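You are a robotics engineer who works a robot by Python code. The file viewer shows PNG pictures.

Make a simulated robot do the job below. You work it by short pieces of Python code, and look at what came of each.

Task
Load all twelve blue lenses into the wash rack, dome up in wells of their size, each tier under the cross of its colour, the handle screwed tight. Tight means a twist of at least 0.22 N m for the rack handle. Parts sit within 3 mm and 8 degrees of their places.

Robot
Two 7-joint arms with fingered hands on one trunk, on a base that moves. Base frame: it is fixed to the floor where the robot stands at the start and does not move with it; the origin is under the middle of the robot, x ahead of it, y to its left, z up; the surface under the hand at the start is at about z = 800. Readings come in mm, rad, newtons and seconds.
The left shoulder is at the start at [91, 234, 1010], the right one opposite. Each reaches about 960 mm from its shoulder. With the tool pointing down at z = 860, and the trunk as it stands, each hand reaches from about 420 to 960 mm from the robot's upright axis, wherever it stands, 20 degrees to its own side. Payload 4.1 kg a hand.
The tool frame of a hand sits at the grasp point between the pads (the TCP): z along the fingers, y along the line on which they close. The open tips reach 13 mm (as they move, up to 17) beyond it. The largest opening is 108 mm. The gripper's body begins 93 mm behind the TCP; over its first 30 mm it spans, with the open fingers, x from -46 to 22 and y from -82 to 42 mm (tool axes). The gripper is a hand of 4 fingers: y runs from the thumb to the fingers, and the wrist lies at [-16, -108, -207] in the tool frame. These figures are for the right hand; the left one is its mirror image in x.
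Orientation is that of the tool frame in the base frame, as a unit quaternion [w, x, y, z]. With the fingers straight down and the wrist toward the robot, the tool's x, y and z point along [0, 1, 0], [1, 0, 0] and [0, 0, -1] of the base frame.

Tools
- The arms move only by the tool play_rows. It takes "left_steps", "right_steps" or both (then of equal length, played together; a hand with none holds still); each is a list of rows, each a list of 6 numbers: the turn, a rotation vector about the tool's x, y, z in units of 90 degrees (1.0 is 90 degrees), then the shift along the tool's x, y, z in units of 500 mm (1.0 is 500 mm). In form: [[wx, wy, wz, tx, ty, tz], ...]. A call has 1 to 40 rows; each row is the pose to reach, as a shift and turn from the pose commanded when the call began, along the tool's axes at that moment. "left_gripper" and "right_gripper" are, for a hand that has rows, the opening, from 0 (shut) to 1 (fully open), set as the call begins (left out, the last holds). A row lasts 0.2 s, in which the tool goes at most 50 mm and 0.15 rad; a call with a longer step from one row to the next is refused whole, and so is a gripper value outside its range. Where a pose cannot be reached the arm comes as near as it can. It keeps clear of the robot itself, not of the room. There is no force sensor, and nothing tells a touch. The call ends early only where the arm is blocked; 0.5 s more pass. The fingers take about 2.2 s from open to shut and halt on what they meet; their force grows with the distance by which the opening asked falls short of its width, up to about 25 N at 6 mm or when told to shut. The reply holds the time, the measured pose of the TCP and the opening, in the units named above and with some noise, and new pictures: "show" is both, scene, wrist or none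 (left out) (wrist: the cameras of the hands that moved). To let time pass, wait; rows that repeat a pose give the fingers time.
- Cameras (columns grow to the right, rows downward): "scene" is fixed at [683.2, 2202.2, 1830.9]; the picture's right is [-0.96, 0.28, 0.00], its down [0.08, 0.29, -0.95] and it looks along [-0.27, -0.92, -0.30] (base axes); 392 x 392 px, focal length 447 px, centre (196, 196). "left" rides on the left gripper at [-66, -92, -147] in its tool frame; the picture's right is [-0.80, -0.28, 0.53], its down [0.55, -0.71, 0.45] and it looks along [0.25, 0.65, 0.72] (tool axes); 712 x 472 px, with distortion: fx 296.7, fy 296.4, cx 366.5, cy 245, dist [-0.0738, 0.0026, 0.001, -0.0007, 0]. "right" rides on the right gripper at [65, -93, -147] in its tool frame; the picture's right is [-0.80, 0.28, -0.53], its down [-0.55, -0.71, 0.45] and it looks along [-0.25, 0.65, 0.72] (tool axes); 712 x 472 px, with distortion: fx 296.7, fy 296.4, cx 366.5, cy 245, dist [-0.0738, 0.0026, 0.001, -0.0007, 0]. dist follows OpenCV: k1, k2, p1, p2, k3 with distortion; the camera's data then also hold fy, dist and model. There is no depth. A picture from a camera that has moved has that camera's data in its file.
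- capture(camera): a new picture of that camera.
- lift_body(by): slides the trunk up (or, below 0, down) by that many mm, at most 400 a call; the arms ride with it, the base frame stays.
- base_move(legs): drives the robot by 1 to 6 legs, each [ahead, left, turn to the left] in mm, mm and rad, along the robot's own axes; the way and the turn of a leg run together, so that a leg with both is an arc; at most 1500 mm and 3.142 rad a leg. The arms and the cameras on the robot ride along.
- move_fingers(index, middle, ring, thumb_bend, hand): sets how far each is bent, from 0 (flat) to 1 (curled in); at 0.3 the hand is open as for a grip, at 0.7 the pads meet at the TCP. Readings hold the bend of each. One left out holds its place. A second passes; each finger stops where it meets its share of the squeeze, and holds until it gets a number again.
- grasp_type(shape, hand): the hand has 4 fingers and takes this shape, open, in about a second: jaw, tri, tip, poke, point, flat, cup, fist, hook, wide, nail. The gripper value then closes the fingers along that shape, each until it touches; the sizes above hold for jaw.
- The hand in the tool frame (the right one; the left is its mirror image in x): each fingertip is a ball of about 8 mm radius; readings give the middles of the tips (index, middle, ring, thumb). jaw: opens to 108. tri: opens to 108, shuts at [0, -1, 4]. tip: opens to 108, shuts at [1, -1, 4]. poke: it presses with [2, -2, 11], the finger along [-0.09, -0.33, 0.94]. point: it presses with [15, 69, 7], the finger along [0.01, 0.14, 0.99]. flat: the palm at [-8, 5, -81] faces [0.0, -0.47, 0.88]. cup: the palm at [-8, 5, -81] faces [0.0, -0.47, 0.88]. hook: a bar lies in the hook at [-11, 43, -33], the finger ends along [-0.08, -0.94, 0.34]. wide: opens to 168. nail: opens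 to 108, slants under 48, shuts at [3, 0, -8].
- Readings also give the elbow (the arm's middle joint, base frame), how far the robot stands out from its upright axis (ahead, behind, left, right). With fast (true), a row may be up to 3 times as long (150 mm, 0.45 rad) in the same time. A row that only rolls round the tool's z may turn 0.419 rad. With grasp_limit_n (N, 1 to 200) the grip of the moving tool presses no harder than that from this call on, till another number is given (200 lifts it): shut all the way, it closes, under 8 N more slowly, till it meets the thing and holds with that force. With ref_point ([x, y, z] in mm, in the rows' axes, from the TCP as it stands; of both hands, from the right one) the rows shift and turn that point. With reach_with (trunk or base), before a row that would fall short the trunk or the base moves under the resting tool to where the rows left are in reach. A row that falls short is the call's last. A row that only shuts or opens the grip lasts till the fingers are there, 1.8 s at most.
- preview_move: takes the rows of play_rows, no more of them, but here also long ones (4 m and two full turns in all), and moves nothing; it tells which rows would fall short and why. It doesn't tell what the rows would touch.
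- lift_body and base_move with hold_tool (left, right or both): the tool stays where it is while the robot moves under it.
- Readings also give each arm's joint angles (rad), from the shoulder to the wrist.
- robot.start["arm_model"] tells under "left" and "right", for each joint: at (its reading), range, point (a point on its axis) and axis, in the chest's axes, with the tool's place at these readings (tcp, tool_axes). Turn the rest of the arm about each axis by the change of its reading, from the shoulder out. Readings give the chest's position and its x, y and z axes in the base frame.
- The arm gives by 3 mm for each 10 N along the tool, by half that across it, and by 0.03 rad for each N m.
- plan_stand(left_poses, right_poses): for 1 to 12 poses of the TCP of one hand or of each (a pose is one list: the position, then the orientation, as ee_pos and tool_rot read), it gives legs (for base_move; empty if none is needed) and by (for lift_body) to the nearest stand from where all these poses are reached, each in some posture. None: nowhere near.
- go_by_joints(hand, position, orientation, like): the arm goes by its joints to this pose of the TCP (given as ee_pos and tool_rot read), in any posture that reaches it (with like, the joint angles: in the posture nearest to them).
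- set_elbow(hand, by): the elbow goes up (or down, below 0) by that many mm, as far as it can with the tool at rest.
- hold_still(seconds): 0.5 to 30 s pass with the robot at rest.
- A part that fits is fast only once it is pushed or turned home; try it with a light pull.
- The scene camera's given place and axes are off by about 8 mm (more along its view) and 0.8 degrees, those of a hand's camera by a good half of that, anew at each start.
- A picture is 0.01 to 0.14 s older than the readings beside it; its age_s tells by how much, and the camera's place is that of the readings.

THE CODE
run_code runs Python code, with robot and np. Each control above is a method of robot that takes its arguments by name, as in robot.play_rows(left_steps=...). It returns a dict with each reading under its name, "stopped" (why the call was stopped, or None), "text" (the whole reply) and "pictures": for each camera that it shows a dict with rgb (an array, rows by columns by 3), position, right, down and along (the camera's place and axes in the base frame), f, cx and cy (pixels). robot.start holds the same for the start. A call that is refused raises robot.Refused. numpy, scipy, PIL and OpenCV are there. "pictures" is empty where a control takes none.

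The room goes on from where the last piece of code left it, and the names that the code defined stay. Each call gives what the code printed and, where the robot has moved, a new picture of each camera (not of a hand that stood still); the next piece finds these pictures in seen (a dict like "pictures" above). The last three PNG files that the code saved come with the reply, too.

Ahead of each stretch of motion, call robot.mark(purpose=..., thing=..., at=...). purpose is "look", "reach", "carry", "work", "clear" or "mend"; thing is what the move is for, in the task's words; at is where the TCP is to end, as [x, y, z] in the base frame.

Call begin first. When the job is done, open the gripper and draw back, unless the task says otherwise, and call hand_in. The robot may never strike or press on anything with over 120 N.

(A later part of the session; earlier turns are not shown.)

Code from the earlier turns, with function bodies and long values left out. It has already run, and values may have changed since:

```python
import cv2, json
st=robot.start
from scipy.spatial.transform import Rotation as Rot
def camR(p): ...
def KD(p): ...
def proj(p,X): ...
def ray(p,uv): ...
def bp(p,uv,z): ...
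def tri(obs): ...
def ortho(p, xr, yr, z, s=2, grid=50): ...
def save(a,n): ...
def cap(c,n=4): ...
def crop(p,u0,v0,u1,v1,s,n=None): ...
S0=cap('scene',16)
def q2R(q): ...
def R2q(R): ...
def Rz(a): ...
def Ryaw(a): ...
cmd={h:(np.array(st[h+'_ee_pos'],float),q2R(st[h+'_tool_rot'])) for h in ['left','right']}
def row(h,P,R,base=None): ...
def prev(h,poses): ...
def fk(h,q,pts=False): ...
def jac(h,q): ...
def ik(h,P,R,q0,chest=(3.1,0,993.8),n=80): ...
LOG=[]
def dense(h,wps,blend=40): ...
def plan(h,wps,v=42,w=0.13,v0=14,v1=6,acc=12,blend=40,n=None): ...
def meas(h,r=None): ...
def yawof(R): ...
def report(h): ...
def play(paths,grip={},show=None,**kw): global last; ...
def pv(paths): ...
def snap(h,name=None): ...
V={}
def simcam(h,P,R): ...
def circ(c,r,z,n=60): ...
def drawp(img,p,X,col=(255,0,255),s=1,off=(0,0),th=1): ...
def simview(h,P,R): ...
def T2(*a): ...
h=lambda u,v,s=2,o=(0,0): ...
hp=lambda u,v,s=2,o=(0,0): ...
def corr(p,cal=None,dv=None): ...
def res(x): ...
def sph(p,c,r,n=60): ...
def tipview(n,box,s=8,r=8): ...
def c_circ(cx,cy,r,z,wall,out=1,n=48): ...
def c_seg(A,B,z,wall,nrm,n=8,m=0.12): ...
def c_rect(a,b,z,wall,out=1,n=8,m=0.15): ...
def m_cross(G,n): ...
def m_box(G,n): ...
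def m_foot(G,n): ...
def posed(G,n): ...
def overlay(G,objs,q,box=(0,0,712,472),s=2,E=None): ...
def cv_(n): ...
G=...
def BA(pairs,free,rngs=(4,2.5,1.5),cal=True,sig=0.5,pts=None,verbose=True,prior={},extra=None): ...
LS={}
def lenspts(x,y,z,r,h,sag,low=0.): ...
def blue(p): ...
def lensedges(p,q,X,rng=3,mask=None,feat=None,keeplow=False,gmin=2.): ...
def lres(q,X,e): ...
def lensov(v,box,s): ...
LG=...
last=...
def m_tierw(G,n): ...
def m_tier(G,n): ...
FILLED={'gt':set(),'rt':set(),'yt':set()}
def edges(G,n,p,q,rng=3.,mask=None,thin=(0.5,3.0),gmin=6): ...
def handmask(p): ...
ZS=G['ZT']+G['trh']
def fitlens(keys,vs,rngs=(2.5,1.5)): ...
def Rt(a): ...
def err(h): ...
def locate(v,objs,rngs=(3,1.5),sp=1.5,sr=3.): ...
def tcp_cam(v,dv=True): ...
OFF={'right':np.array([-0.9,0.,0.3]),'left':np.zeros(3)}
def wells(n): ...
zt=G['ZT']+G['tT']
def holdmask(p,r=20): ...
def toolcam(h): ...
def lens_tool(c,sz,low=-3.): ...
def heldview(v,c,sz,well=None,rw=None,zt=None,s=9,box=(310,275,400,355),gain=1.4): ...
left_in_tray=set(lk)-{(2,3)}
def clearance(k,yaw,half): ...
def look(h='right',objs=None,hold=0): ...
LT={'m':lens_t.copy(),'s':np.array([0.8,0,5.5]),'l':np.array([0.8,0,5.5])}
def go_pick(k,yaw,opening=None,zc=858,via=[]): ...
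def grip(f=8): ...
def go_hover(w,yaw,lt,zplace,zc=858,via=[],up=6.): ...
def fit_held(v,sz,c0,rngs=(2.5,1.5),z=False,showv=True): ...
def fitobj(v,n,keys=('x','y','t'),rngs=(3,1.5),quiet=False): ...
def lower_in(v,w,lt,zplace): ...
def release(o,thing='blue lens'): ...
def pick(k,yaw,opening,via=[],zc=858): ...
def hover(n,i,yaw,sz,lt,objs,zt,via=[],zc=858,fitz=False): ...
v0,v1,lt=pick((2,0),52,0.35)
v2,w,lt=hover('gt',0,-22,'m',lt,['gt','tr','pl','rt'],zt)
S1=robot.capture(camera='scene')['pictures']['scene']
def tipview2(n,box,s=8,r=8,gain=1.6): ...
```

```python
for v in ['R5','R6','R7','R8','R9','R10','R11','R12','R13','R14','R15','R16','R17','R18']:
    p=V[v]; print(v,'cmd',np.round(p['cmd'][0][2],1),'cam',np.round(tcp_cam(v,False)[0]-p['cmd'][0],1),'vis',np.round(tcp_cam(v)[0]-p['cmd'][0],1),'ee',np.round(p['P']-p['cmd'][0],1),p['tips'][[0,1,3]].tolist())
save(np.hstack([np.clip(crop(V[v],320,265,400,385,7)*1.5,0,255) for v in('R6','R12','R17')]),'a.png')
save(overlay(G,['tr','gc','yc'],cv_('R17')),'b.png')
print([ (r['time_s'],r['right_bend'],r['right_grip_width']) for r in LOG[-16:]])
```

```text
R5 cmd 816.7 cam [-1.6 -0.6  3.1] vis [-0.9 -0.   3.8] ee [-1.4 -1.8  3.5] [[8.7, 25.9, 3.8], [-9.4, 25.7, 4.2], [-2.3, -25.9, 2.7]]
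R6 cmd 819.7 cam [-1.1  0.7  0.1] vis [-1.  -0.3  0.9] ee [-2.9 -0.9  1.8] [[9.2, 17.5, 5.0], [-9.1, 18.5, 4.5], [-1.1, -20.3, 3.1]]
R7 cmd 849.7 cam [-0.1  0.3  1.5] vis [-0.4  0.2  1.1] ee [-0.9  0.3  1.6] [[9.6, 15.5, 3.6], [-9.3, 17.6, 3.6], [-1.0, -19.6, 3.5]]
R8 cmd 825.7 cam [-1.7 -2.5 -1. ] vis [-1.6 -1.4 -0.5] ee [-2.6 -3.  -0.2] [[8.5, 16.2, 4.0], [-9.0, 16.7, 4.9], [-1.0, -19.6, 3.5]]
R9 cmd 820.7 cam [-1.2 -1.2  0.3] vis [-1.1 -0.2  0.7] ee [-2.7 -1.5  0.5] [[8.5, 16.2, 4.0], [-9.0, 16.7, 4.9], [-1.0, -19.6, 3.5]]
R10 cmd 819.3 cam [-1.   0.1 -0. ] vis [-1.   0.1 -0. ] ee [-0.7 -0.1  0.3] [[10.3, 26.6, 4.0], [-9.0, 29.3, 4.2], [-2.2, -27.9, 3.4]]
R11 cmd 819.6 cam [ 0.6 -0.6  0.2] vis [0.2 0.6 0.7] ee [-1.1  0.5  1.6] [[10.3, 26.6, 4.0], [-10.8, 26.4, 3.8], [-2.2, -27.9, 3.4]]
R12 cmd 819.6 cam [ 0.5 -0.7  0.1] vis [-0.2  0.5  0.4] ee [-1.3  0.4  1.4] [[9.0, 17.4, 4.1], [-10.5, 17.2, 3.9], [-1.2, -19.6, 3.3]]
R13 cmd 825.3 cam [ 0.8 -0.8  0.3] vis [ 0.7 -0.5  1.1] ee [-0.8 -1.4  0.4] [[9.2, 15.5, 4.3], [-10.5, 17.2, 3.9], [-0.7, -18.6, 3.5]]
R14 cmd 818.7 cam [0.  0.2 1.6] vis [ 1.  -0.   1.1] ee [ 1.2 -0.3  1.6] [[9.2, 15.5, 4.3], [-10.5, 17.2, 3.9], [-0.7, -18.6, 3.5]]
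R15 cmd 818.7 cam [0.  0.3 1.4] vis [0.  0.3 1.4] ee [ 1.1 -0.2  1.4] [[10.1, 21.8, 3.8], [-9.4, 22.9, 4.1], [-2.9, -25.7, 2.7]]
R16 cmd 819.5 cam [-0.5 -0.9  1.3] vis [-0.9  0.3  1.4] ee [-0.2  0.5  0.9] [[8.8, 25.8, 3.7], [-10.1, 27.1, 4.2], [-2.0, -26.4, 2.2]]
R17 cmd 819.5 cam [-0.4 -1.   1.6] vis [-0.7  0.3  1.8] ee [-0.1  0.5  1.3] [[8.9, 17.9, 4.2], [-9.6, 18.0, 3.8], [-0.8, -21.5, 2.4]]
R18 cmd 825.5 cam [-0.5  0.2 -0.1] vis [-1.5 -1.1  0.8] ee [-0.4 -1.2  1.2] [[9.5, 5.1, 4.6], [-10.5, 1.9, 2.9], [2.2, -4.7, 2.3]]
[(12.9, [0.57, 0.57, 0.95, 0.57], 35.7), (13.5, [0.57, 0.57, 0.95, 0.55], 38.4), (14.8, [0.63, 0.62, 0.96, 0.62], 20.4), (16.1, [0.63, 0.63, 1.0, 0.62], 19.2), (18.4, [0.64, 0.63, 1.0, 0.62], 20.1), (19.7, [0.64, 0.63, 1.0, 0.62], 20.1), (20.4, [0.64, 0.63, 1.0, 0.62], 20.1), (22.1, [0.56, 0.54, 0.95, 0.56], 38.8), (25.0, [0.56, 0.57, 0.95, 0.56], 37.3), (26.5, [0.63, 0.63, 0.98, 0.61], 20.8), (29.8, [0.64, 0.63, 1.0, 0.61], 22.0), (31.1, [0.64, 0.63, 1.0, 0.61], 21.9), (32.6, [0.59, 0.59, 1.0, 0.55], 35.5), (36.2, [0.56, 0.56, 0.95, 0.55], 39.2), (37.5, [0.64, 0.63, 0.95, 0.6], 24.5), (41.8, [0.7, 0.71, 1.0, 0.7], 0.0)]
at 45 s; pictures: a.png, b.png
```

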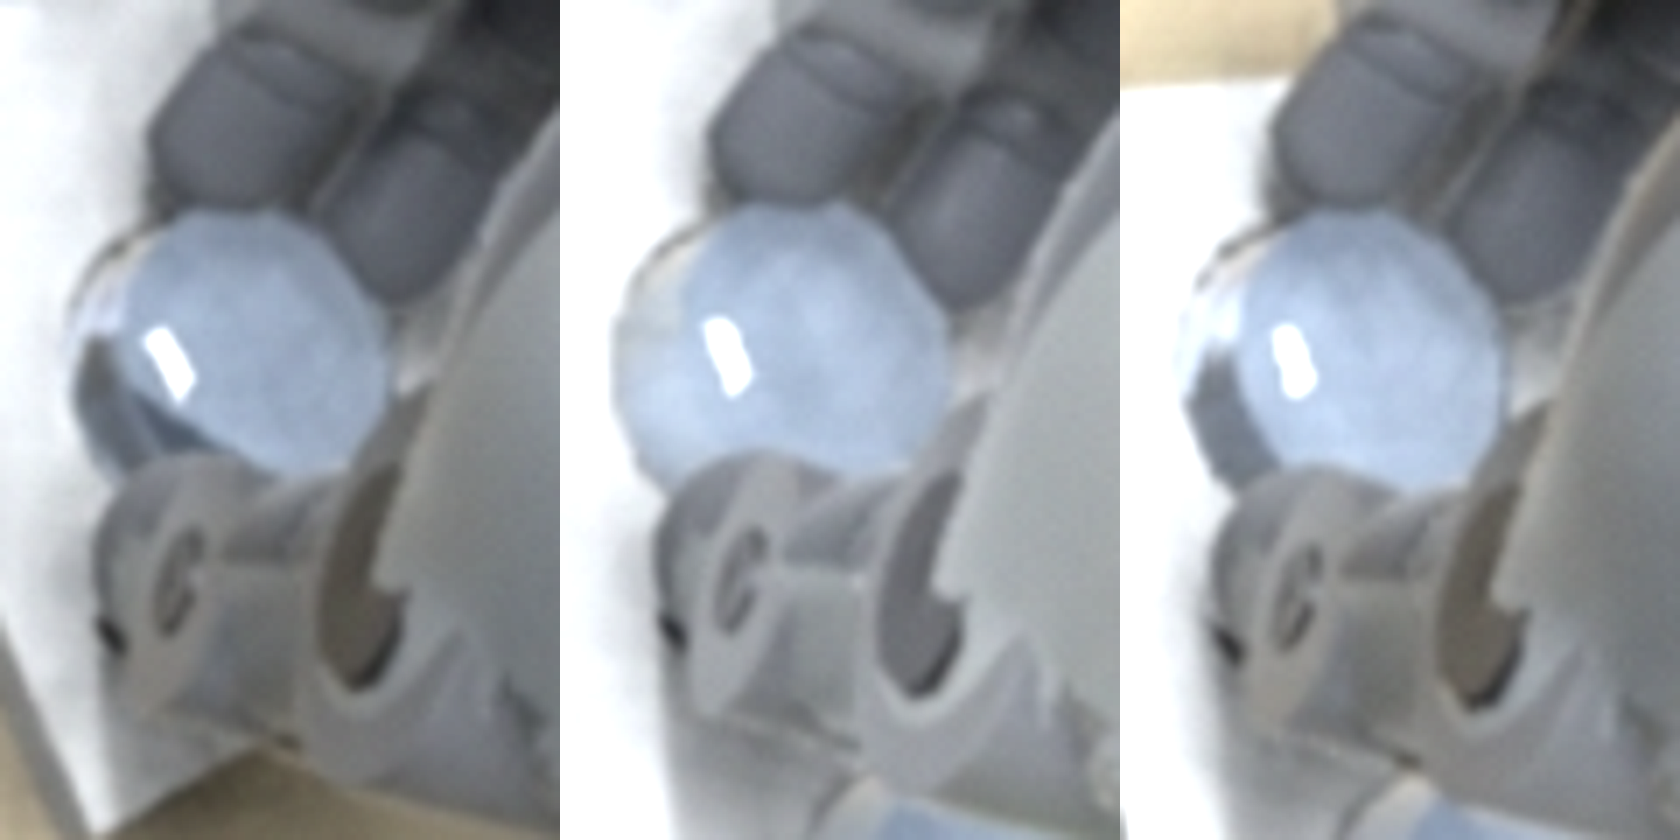

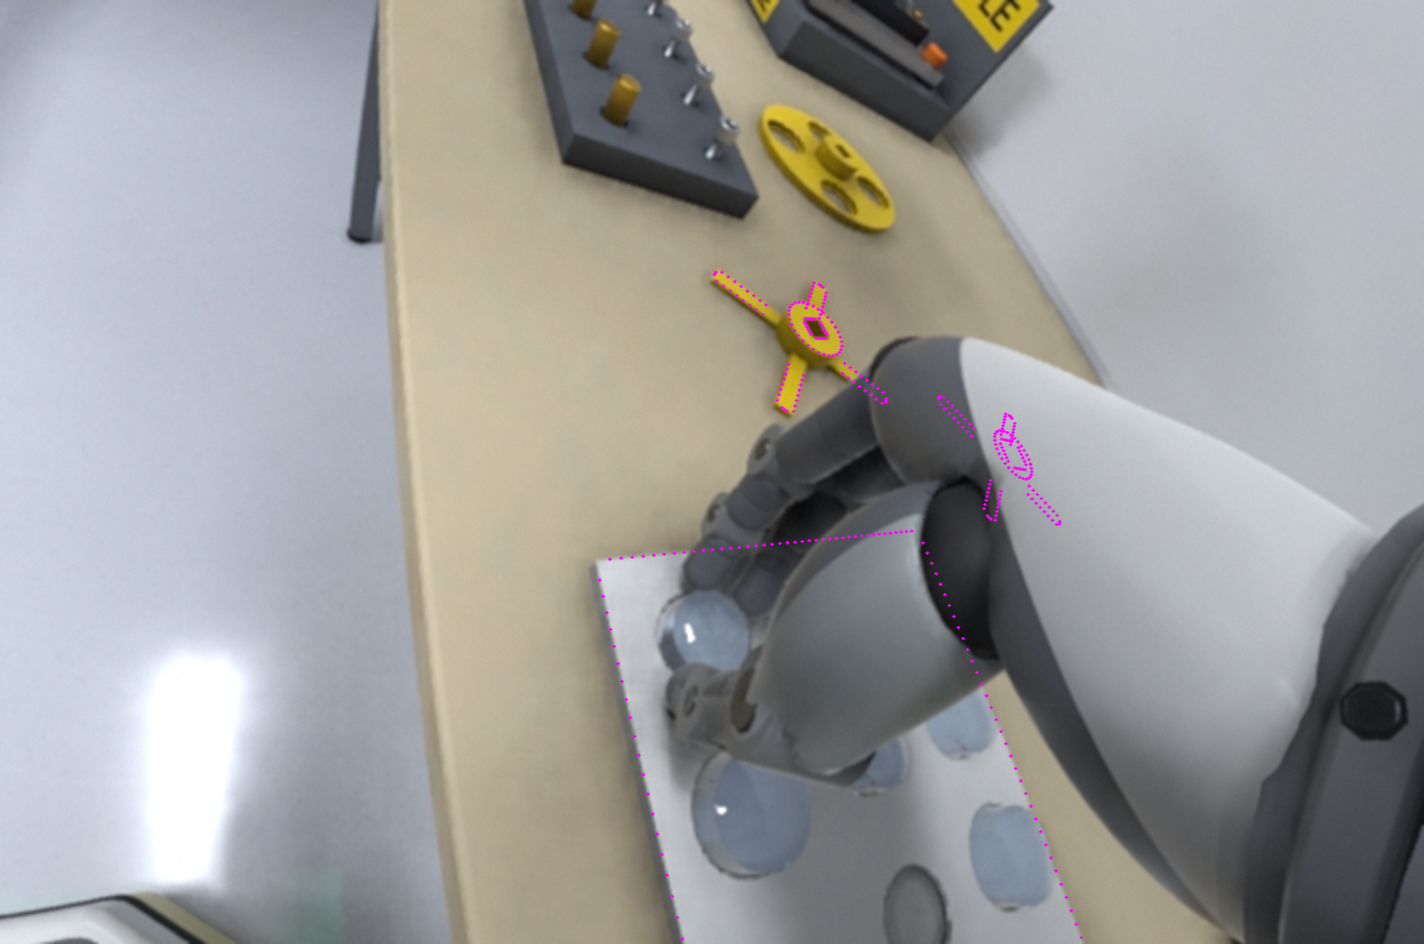

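```python
left_in_tray.add((2,0))
def pick(k,yaw,opening,via=[],zc=858,objs=['tr','gc','yc']):
    sz=LS[k][2]; go_pick(k,yaw,opening,zc,via); v=look(objs=objs); p=V[v]
    c=(np.r_[LS[k][:2],ZS+LG[sz][1]]-p['Pt'])@p['Rt']; print('lens in tool',np.round(c,1),last['right_fingertips'])
    assert np.linalg.norm(c[:2]-LT[sz][:2])<2.8, 'check'
    P,R=cmd['right']
    if p['Pt'][2]>820.5:
        cmd_=(P+[0,0,820.1-p['Pt'][2]],R); play({'right':[cmd_]*6},grip={'right':0},grasp_limit_n=10)
    else: grip(10)
    if last['right_grip_width']>2*LG[sz][0]-4.6:
        print('more time'); play({'right':[cmd['right']]*2})
    print(last['right_fingertips'],last['right_bend'])
    v1=look(objs=objs)
    assert last['right_grip_width']<2*LG[sz][0]-3.5 and last['right_grip_width']>2*LG[sz][0]-11,'grip?'
    left_in_tray.discard(k)
    return v,v1,np.r_[LT[sz][:2],V[v1]['Pt'][2]-ZS-LG[sz][1]]
def go_hover(w,yaw,lt,zplace,zc=858,via=[],up=6.):
    R=Ryaw(yaw); Ph=np.r_[w-(R@lt)[:2],zplace+up]-OFF['right']; P0,R0_=cmd['right']
    robot.mark(purpose='carry',thing='blue lens',at=list(np.round(Ph-[0,0,up],1)))
    cmd['right']=(P0+[0,0,4],R0_)
    try: p=plan('right',[(np.r_[P0[:2],zc],R0_)]+via+[(np.r_[Ph[:2],max(zc,Ph[2]+30)],R),(Ph,R)],v=42,v0=6,v1=2,acc=7,blend=[20]+[60]*len(via)+[20])
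    finally: cmd['right']=(P0,R0_)
    p=[(P0+[0,0,1.2],R0_),(P0+[0,0,4],R0_)]+p
    assert pv({'right':p}); play({'right':p})
ZPICK=819.9
v0,v1,lt=pick((0,1),-22,0.35,objs=['tr','gc','pl'])
save(np.hstack([heldview(v0,lt,'m'),heldview(v1,lt,'m')]),'a.png')
```

```text
13 rows OK
right t 47.7 pos [487.8 253.5 821.6] yaw -21.8 err [-2.4  0.7  2.4] rot(mrad) [-1.  2.  4.] grip 34.5 tri q [ 1.98 -0.02 -1.45  1.23 -1.79  1.66 -1.13]
{"right joints allow a turn about the tool's z of": [0.524, -1.571]}
R19 true [485.8 253.9 820.2] -cmd [-4.3  1.2  1. ] [-1.3  3.1  1.1] sd [0.1  0.13 0.09]
lens in tool [1.5 4.6 5.1] [[8.9, 26.9, 4.9], [-9.2, 25.5, 3.8], [-26.5, -6.8, -60.2], [-2.1, -26.7, 3.2]]
Traceback (most recent call last):
  File "code39", line 27, in <module>
    v0,v1,lt=pick((0,1),-22,0.35,objs=['tr','gc','pl'])
             ~~~~^^^^^^^^^^^^^^^^^^^^^^^^^^^^^^^^^^^^^^
  File "code39", line 6, in pick
    assert np.linalg.norm(c[:2]-LT[sz][:2])<2.8, 'check'
           ^^^^^^^^^^^^^^^^^^^^^^^^^^^^^^^^^^^^
AssertionError: check
at 48 s; pictures: scene, right
```

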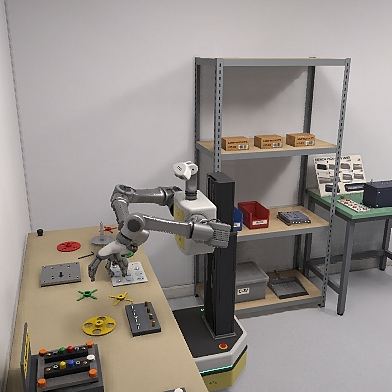

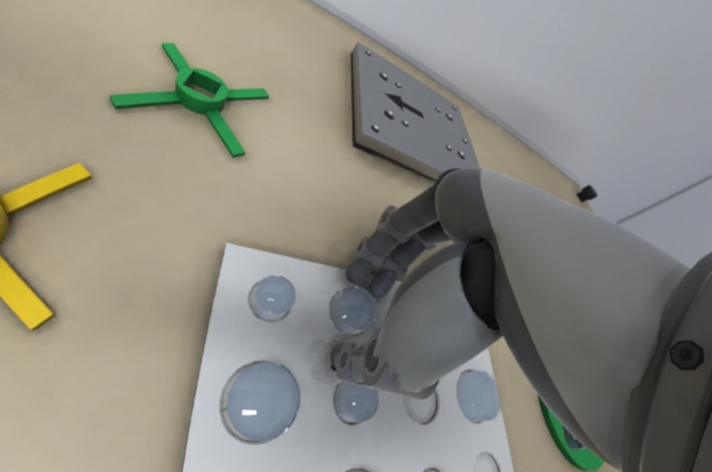

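```python
# joint readings for each picture
def qof(v):
    p=V[v]; h=p['hand']
    if 'q' in p: return p['q']
    for r in [st]+LOG:
        if np.allclose(r[h+'_ee_pos'],p['P']): return np.array(r[h+'_joint angles'])
def errdata(vs):
    out=[]
    for v in vs:
        P,R=tcp_cam(v); c=V[v]['cmd']; out.append((qof(v),c,np.r_[P-c[0],Rot.from_matrix(R@c[1].T).as_rotvec()*1e3]))
    return out
def design(h,q,c):
    X,Rt_,J,Pj=jac(h,q); J=J.copy(); J[:3]*=300; J[3:]*=1e3
    A=np.zeros((6,7+6+6)); A[:,:7]=J*1e-3; A[:3,7:10]=c[1]; A[3:,10:13]=c[1]
    A[:3,13:16]=np.eye(3); A[3:,16:19]=np.eye(3); r=c[0]-[3,0,994]; A[:3,16:19]=-np.array([[0,-r[2],r[1]],[r[2],0,-r[0]],[-r[1],r[0],0]])*1e-3
    return A
EM={}
def fiterr(h,vs,show=True):
    D=errdata(vs); wgt=1/np.r_[.5,.5,.5,1.5,1.5,1.5]; pri=1/np.r_[[4]*7,[1]*3,[2]*3,[2]*3,[2]*3]
    A=np.vstack([design(h,q,c)*wgt[:,None] for q,c,e in D]+[np.diag(pri)]); b=np.r_[np.concatenate([e*wgt for q,c,e in D]),np.zeros(19)]
    EM[h]=np.linalg.lstsq(A,b,rcond=None)[0]
    if show:
        print(np.round(EM[h],1))
        for v,(q,c,e) in zip(vs,D): print(v,np.round(e,1),np.round(e-design(h,q,c)@EM[h],1))
GOOD=['R0','R1','R2','R3','R4','R7','R8','R9','R11','R13','R14','R16','R18','R19']
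fiterr('right',GOOD)
```

```text
[-0.1  0.7  1.8  0.4  1.5  1.1  1.4 -1.5 -0.1 -0.1  0.4 -2.1  2.4 -0.5
 -0.3  0.5 -0.   1.3  4. ]
R0 [ 0.5  0.7  0.4 -1.   0.7  0.1] [ 0.7  0.4  0.  -0.5 -1.3 -0.6]
R1 [-0.6 -0.5 -0.2  1.8  3.8  1. ] [ 0.2 -0.5 -0.6  2.6  1.5  0.8]
R2 [-0.9  0.2 -0.4 -0.6 -2.3 -2.3] [-0.   0.6 -1.   0.5 -4.3 -2.3]
R3 [-1.2  0.1  1.  -2.9  3.   2.2] [ 0.2  0.5  0.3 -2.   0.6  2.2]
R4 [-0.9  0.5  0.6 -2.  -0.8 -1.3] [-0.3  0.7 -0.2 -1.1 -2.3 -1.1]
R7 [-0.4  0.2  1.1 -1.5  1.2 -0.9] [ 0.2  0.4  0.4 -0.6 -0.4 -0.8]
R8 [-1.6 -1.4 -0.5 -0.8  3.2 -0.6] [-1.5 -1.3 -1.1  0.2  2.2 -0.3]
R9 [-1.1 -0.2  0.7 -1.2  2.9 -0.6] [-1.  -0.1  0.  -0.2  1.8 -0.3]
R11 [ 0.2  0.6  0.7 -4.   5.  -3.3] [ 0.9  0.4 -0.1 -3.4  3.2 -3.1]
R13 [ 0.7 -0.5  1.1 -2.3  0.3  0.4] [ 0.6 -0.7  0.5 -1.4 -0.8  0.6]
R14 [ 1.  -0.   1.1 -0.1 -0.6  1.3] [ 0.9 -0.2  0.5  0.8 -1.7  1.5]
R16 [-0.9  0.3  1.4  3.2  2.4 -2.8] [ 0.2  0.2  0.5  3.8  0.3 -2.6]
R18 [-1.5 -1.1  0.8 -1.1  4.6  3.1] [ 0.2 -1.3  0.3 -0.6  1.7  3.3]
R19 [-4.3  1.2  1.  -1.3  3.1  1.1] [-1.4  0.8  0.5 -1.  -1.1  1.4]
at 48 s; pictures: none, as the robot has not moved
```

```python
def finish_pick(k,v,objs,rows=(.5,1.)):
    sz=LS[k][2]; p=V[v]; P,R=cmd['right']
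    d=np.r_[LS[k][:2]-(p['Pt']+p['Rt']@LT[sz])[:2],0]; dz=ZPICK-p['Pt'][2]; print('corr',np.round(d,1),round(dz,1))
    if dz>-3: path=[(P+d*.5+[0,0,1.],R),(P+d+[0,0,.8],R),(P+d+[0,0,dz],R)]
    else: path=[(P+d*a+[0,0,dz*f],R) for a,f in((.8,.1),(1,.4),(1,.75),(1,.95),(1,1))]
    play({'right':path}); v=look(objs=objs); p=V[v]
    c=(np.r_[LS[k][:2],ZS+LG[sz][1]]-p['Pt'])@p['Rt']; print('lens in tool',np.round(c,1),last['right_fingertips'])
    assert np.linalg.norm(c[:2]-LT[sz][:2])<2.5, 'check'
    grip(10)
    if last['right_grip_width']>2*LG[sz][0]-4.6:
        print('more time'); play({'right':[cmd['right']]*2}); print(last['right_fingertips'])
    v1=look(objs=objs)
    assert last['right_grip_width']<2*LG[sz][0]-3.5 and last['right_grip_width']>2*LG[sz][0]-12,'grip?'
    left_in_tray.discard(k)
    return v,v1,np.r_[LT[sz][:2],V[v1]['Pt'][2]-ZS-LG[sz][1]]
ZPICK=820.1
v0,v1,lt=finish_pick((0,1),'R19',['tr','gc','yc','pl'])
save(np.hstack([heldview(v0,lt,'m'),heldview(v1,lt,'m')]),'a.png')
```

```text
corr [ 4.3 -1.2  0. ] -0.1
right t 48.5 pos [493.1 252.3 821.7] yaw -21.8 err [-1.4  0.7  2.6] rot(mrad) [-1.  4.  4.] grip 34.5 tri q [ 1.98 -0.02 -1.46  1.23 -1.8   1.65 -1.14]
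{"right joints allow a turn about the tool's z of": [0.524, -1.571]}
R20 true [492.3 251.7 820.2] -cmd [-2.2  0.1  1.1] [-2.4  4.7  1.9] sd [0.06 0.09 0.06]
lens in tool [ 1.2 -2.3  5.1] [[9.2, 26.6, 4.3], [-9.2, 25.5, 3.8], [-26.5, -6.8, -60.2], [-2.1, -26.7, 3.2]]
right t 49.2 pos [492.8 252.4 822.1] yaw -21.8 err [-1.7  0.8  3. ] rot(mrad) [-1.  4.  4.] grip 20.7 tri q [ 1.98 -0.02 -1.45  1.23 -1.79  1.65 -1.14]
{"right joints allow a turn about the tool's z of": [0.524, -1.571]}
[[10.1, 18.4, 5.0], [-8.8, 18.3, 5.0], [-26.5, -6.8, -60.2], [-0.9, -20.5, 4.4]]
R21 true [491.9 251.9 820.6] -cmd [-2.6  0.3  1.6] [-1.8  4.7  1.9] sd [0.06 0.08 0.06]
at 49 s; pictures: scene, right, a.png
```

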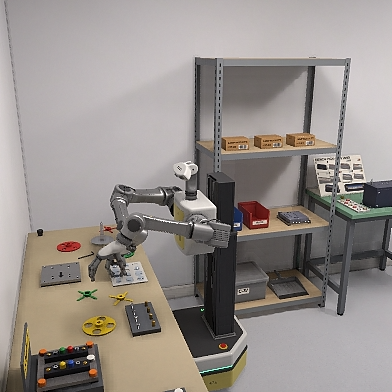

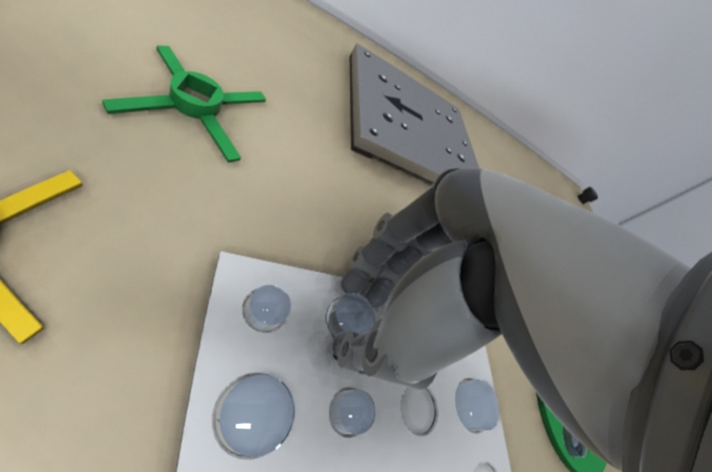

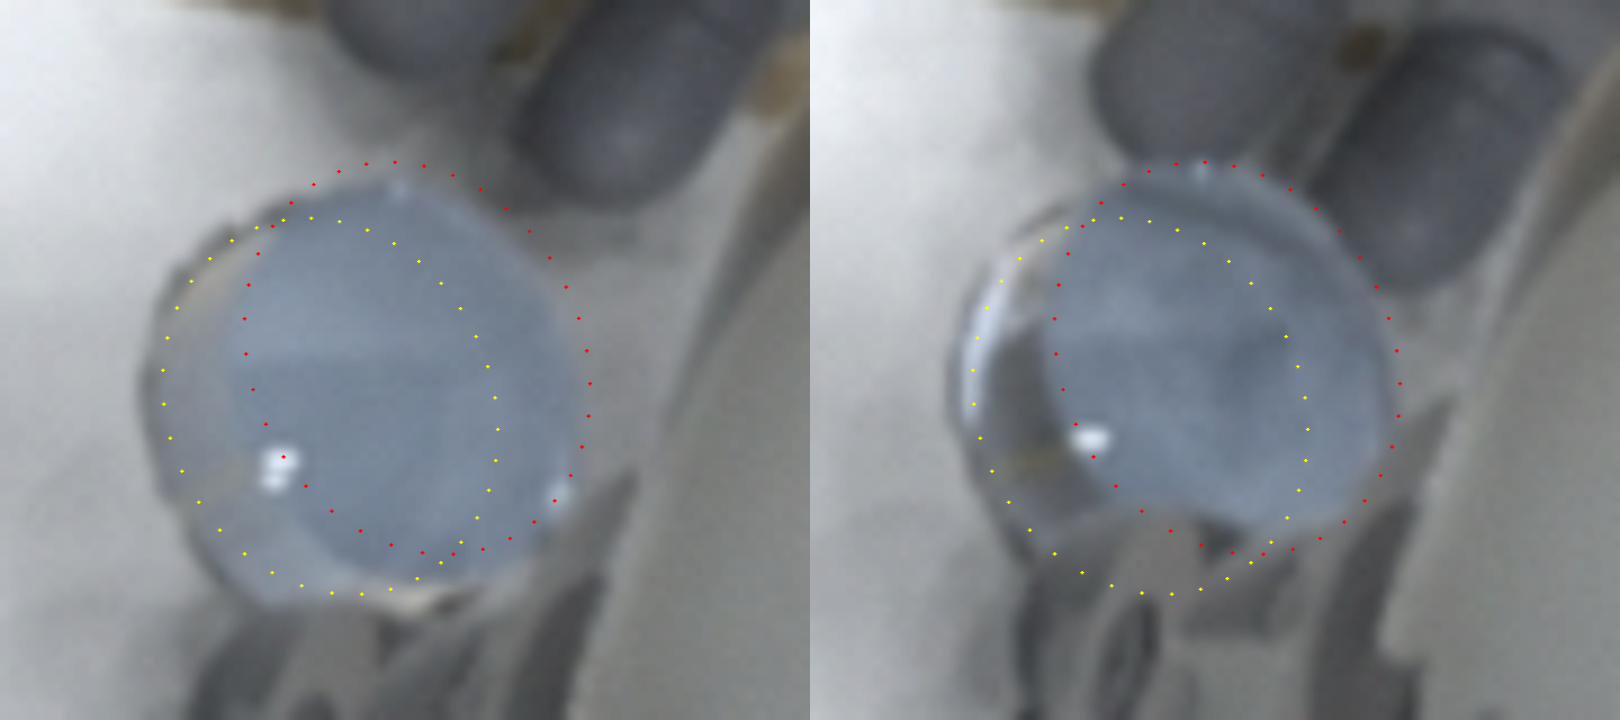

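```python
def go_hover(w,yaw,lt,zplace,zc=858,via=[],up=6.,pre=(0.2,0.6,1.5,4)):
    R=Ryaw(yaw); Ph=np.r_[w-(R@lt)[:2],zplace+up]-OFF['right']; P0,R0_=cmd['right']
    robot.mark(purpose='carry',thing='blue lens',at=list(np.round(Ph-[0,0,up],1)))
    cmd['right']=(P0+[0,0,pre[-1]],R0_)
    try: p=plan('right',[(np.r_[P0[:2],zc],R0_)]+via+[(np.r_[Ph[:2],max(zc,Ph[2]+30)],R),(Ph,R)],v=42,v0=6,v1=1.5,acc=7,blend=[20]+[60]*len(via)+[20])
    finally: cmd['right']=(P0,R0_)
    p=[(P0+[0,0,z],R0_) for z in pre]+p
    assert pv({'right':p}); play({'right':p})
OFF['right']=np.array([-1.3,-0.6,0.8])
G.update(gt_x=429.95,gt_y=-13.95,gt_t=-5.15)
v2,w,lt=hover('gt',0,-22,'m',lt,['gt','tr','pl','rt'],zt)
save(np.hstack([heldview(v1,lt,'m'),heldview(v2,lt,'m',w,G['gtw'],zt)]),'a.png')
```

```text
18 rows OK
right t 53.3 pos [461.   10.9 826.2] yaw -21.8 err [-2.3 -2.   0.8] rot(mrad) [-2.  3.  4.] grip 20.5 tri q [ 1.88  0.56 -1.5   2.04 -1.82  1.67 -0.9 ]
{"right joints allow a turn about the tool's z of": [4.887, -1.571]}
R22 true [461.1  11.4 827. ] -cmd [-2.2 -1.5  1.6] [-1.3  4.5  3.3] sd [0.07 0.09 0.09]
gt {'x': 430.0, 'y': -13.83, 't': -4.92} moved [0.05 0.12 0.23] sd [0.1  0.07 0.19] 56 0.24
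R22 held [1.81 0.03 5.53] 41 0.17
lens-well [-0.66 -0.37  3.91] [[9.7, 16.0, 4.4], [-9.4, 16.3, 3.9], [-26.7, -3.9, -70.7], [-0.5, -19.5, 3.7]]
at 53 s; pictures: scene, right, a.png
```

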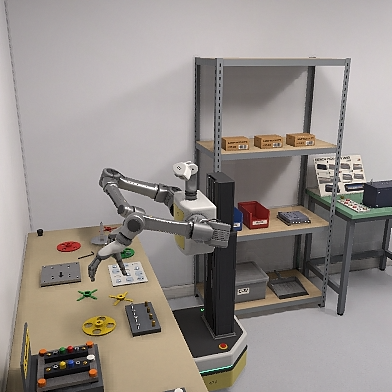

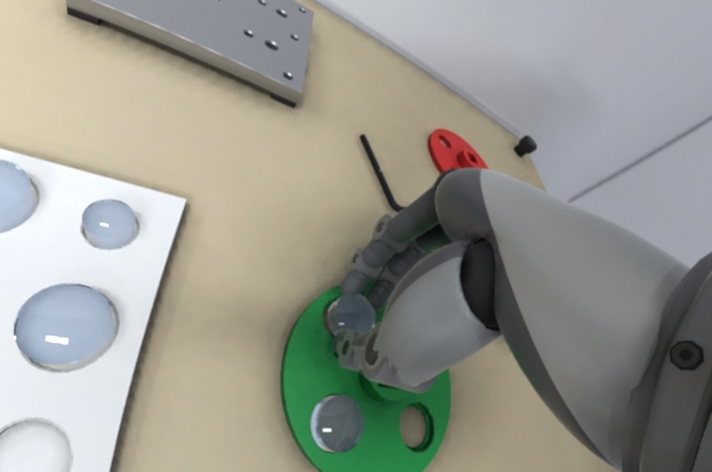

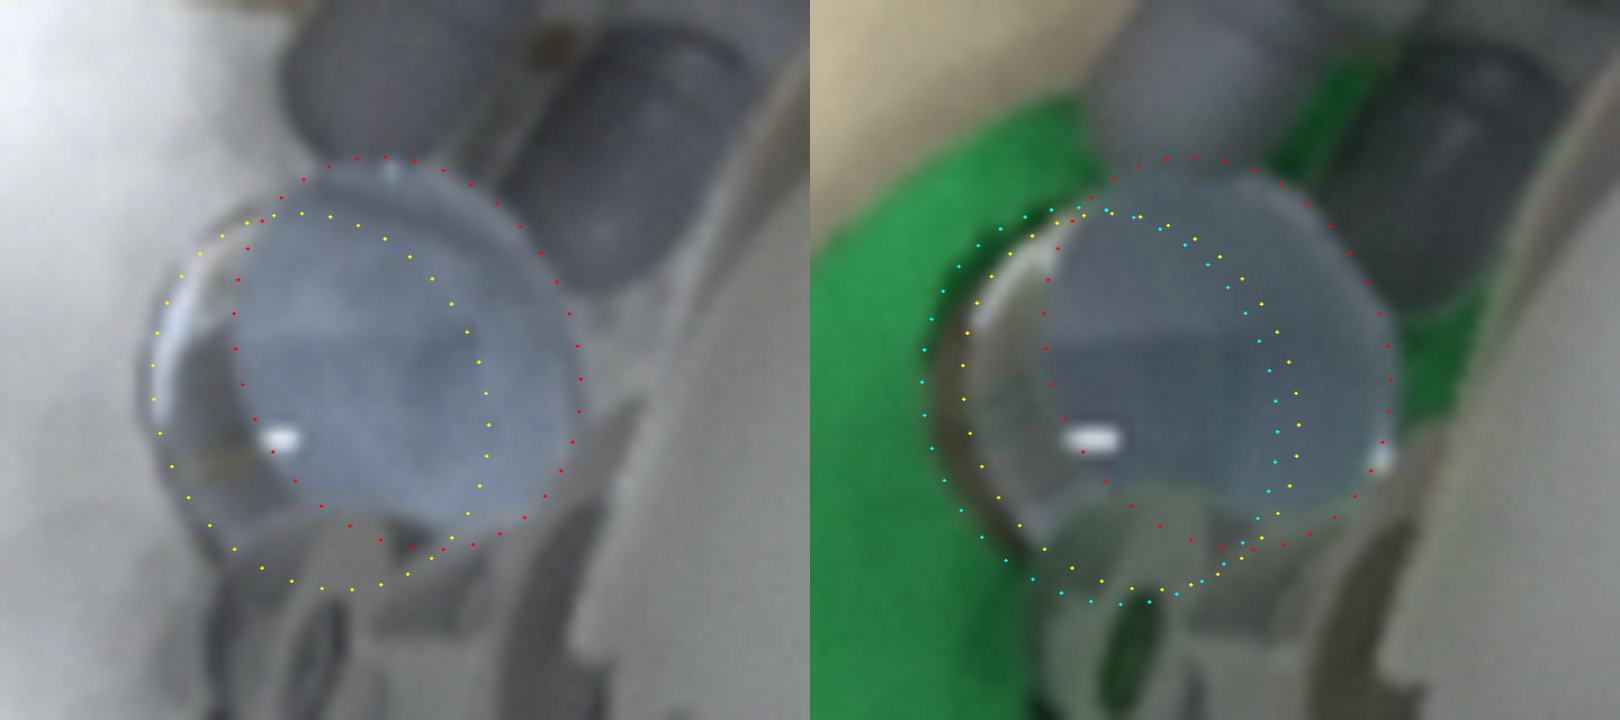

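```python
def lower_in(v,w,lt,zplace,bias=(0,0)):
    p=V[v]; R=cmd['right'][1]; d=np.r_[w-(p['Pt']+p['Rt']@lt)[:2]+bias,0]; P0=cmd['right'][0].copy(); dz=zplace-p['Pt'][2]; print('corr',np.round(d,2),round(dz,1))
    play({'right':[(P0+d+[0,0,dz*f],R) for f in(.08,.35,.75,1)]})
def check_in(n,w,lt,sz,objs,zt,vprev):
    v=look(objs=objs,hold=LG[sz][0]+4.5); p=V[v]; print('lens-well',np.round((p['Pt']+p['Rt']@lt)-np.r_[w,zt+12.4],2),last['right_fingertips'])
    save(np.hstack([heldview(u,lt,sz,w,G[n+'w'],zt) for u in(vprev,v)]),'a.png'); return v
lt=np.array([1.3,0.1,5.5])
lower_in(v2,w,lt,819.6,bias=(-0.2,-0.4)); v3=check_in('gt',w,lt,'m',['gt','tr','pl','rt'],zt,v2)
```

```text
corr [0.58 0.47 0.  ] -7.4
right t 54.6 pos [461.4  13.9 820.3] yaw -21.8 err [-2.5  0.5  2.3] rot(mrad) [-2.  3.  4.] grip 20.1 tri q [ 1.87  0.55 -1.5   2.04 -1.83  1.67 -0.9 ]
{"right joints allow a turn about the tool's z of": [4.538, -1.571]}
R23 true [462.3  12.4 820.1] -cmd [-1.7 -1.   2.2] [-1.2  2.8  2.9] sd [0.07 0.07 0.09]
lens-well [ 0.38  0.08 -2.95] [[9.7, 16.0, 4.4], [-9.4, 16.3, 3.9], [-26.7, -3.9, -70.7], [-0.5, -19.5, 3.7]]
at 55 s; pictures: scene, right, a.png
```

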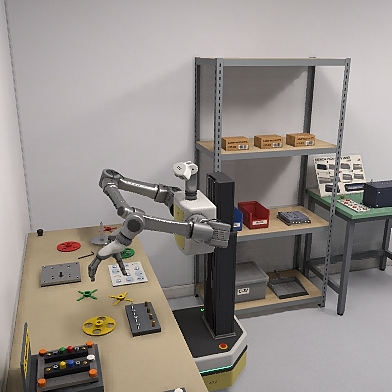

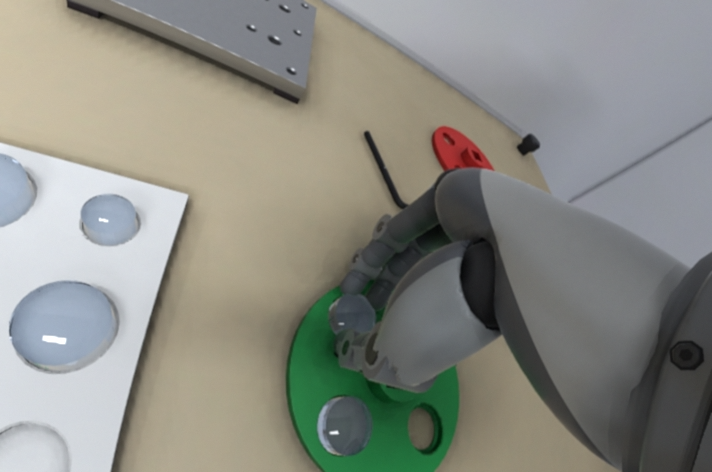

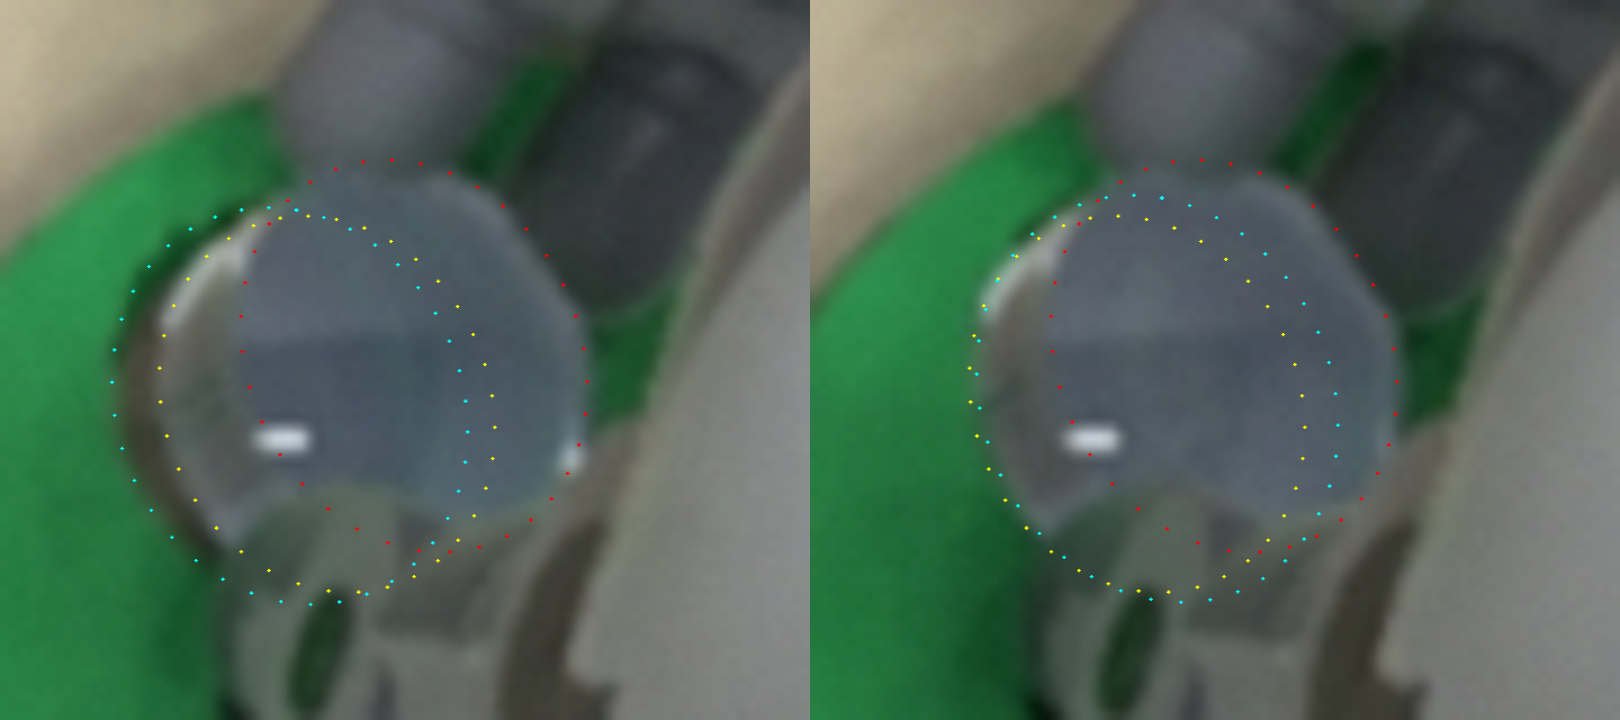

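```python
def go_over(k,yaw,opening,zc=858,via=[],zh=833.):
    R=Ryaw(yaw); sz=LS[k][2]; Pg=np.r_[LS[k][:2]-(R@LT[sz])[:2],zh]-OFF['right']; P0,R0_=cmd['right']
    robot.mark(purpose='reach',thing='blue lens',at=list(np.round(np.r_[Pg[:2],820],1)))
    p=plan('right',[(np.r_[P0[:2],max(zc,P0[2]+36)],R0_)]+via+[(np.r_[Pg[:2],zc],R),(Pg,R)],v=42,v0=8,v1=2,acc=8,blend=[20]+[60]*len(via)+[20])
    assert pv({'right':p}); play({'right':p},grip={'right':opening})
def pick(k,yaw,opening,via=[],zc=858,objs=['tr','gc','yc','pl'],refit=False):
    go_over(k,yaw,opening,zc,via); v=look(objs=objs)
    if refit: fitlens([k],[v])
    return finish_pick(k,v,objs)
release(0.32); FILLED['gt'].add(0); print(last['right_fingertips'])
OFF['right']=np.array([-0.9,0.2,1.])
v0,v1,lt=pick((2,0),52,0.35,objs=['tr','yc','yt'],refit=True)
save(np.hstack([heldview(v0,lt,'m'),heldview(v1,lt,'m')]),'a.png')
```

```text
right t 56.1 pos [461.6  14.1 819.9] yaw -21.8 err [-2.3  0.7  1.9] rot(mrad) [-1.  4.  4.] grip 39.1 tri q [ 1.87  0.55 -1.5   2.04 -1.83  1.67 -0.9 ]
{"right joints allow a turn about the tool's z of": [4.538, -1.571]}
[[9.4, 27.4, 4.2], [-8.5, 23.5, 3.8], [-27.1, -8.1, -59.5], [-2.7, -28.3, 3.4]]
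18 rows OK
right t 60.4 pos [387.4 304.9 833.8] yaw 52.1 err [-0.6  0.9  1.8] rot(mrad) [4. 5. 1.] grip 39.2 tri q [ 1.9   0.12 -1.34  1.6  -1.9   1.09 -2.02]
{"right joints allow a turn about the tool's z of": [0.873, -0.524]}
R24 true [387.8 304.9 833.1] -cmd [-0.2  0.9  1.1] [ 2.8  4.1 -1.7] sd [0.13 0.14 0.26]
(2, 0) m [386.5 304.7] 32 0.07
corr [-0.5 -0.9  0. ] -13.0
right t 61.7 pos [386.4 303.4 820. ] yaw 51.9 err [-1.1  0.2  1. ] rot(mrad) [ 3.  3. -1.] grip 39.2 tri q [ 1.88  0.12 -1.35  1.61 -1.92  1.08 -2.  ]
{"right joints allow a turn about the tool's z of": [0.873, -0.524]}
R25 true [386.4 304.2 820. ] -cmd [-1.1  1.   1. ] [ 3.   3.4 -2.2] sd [0.15 0.15 0.26]
lens in tool [0.2 0.5 4.9] [[9.2, 26.0, 4.4], [-8.7, 27.2, 4.8], [-26.5, -6.8, -59.0], [-1.8, -26.7, 3.2]]
right t 63.0 pos [386.6 303.5 820.4] yaw 51.9 err [-0.9  0.3  1.4] rot(mrad) [ 3.  3. -1.] grip 23.6 tri q [ 1.88  0.12 -1.35  1.61 -1.92  1.08 -2.  ]
{"right joints allow a turn about the tool's z of": [0.873, -0.524]}
[[9.3, 16.8, 5.2], [-9.3, 19.4, 3.7], [-26.5, -6.8, -59.0], [-1.3, -22.2, 3.1]]
more time
right t 63.9 pos [386.4 303.3 820.3] yaw 51.9 err [-1.1  0.1  1.3] rot(mrad) [ 2.  6. -1.] grip 21.5 tri q [ 1.88  0.12 -1.35  1.61 -1.92  1.08 -2.  ]
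{"right joints allow a turn about the tool's z of": [0.873, -0.524]}
[[8.9, 15.9, 3.5], [-8.2, 17.3, 3.5], [-27.4, -7.1, -66.9], [-0.5, -19.8, 3.0]]
R26 true [386.4 304.  820.3] -cmd [-1.1  0.8  1.3] [ 2.9  3.5 -2.2] sd [0.15 0.15 0.26]
at 64 s; pictures: scene, right, a.png
```

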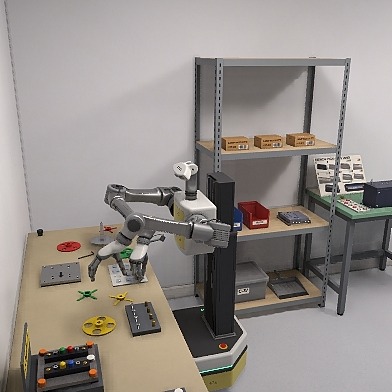

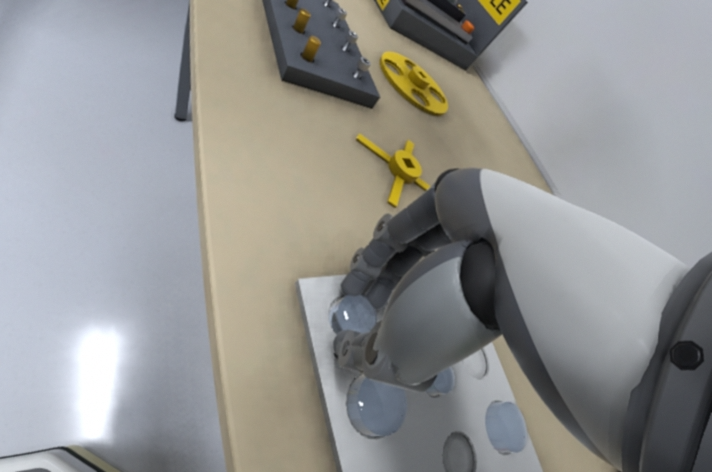

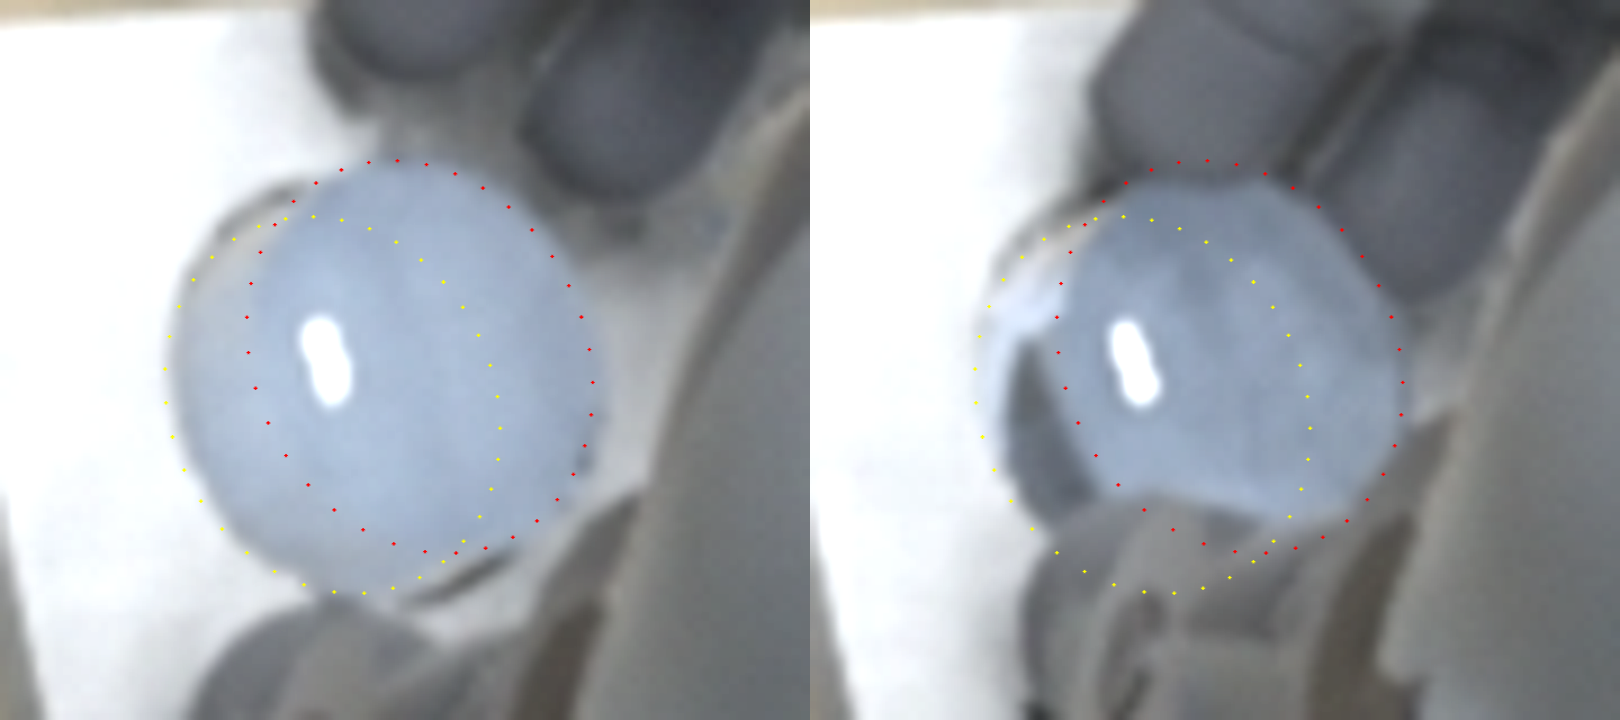

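```python
def grip(f=10,n=3):
    play({'right':[cmd['right']]*n},grip={'right':0},grasp_limit_n=f); print(last['right_fingertips'])
go_hover.__defaults__=(858,[],6.,(0.8,4))
OFF['right']=np.array([-1.3,-0.8,0.8])
v2,w,lt=hover('gt',2,-30,'m',lt,['gt','tr','pl','rt'],zt)
save(np.hstack([heldview(v1,lt,'m'),heldview(v2,lt,'m',w,G['gtw'],zt)]),'a.png')
```

```text
22 rows OK
right t 68.8 pos [396.7 -40.7 826.5] yaw -29.7 err [-1.6  0.4  1.1] rot(mrad) [1. 3. 4.] grip 21.4 tri q [ 1.94  0.59 -1.53  2.26 -1.7   1.72 -0.59]
{"right joints allow a turn about the tool's z of": [4.538, -1.745]}
R27 true [395.6 -41.4 827.1] -cmd [-2.7 -0.3  1.7] [2.  5.  5.5] sd [0.07 0.05 0.12]
gt {'x': 430.02, 'y': -13.7, 't': -4.84} moved [0.01 0.13 0.08] sd [0.07 0.06 1.06] 86 0.23
R27 held [ 0.97 -0.46  5.2 ] 40 0.18
lens-well [-1.98  0.68  4.31] [[8.9, 15.9, 3.5], [-10.2, 16.4, 3.9], [-26.7, -2.7, -71.4], [-0.5, -19.8, 3.0]]
at 69 s; pictures: scene, right, a.png
```

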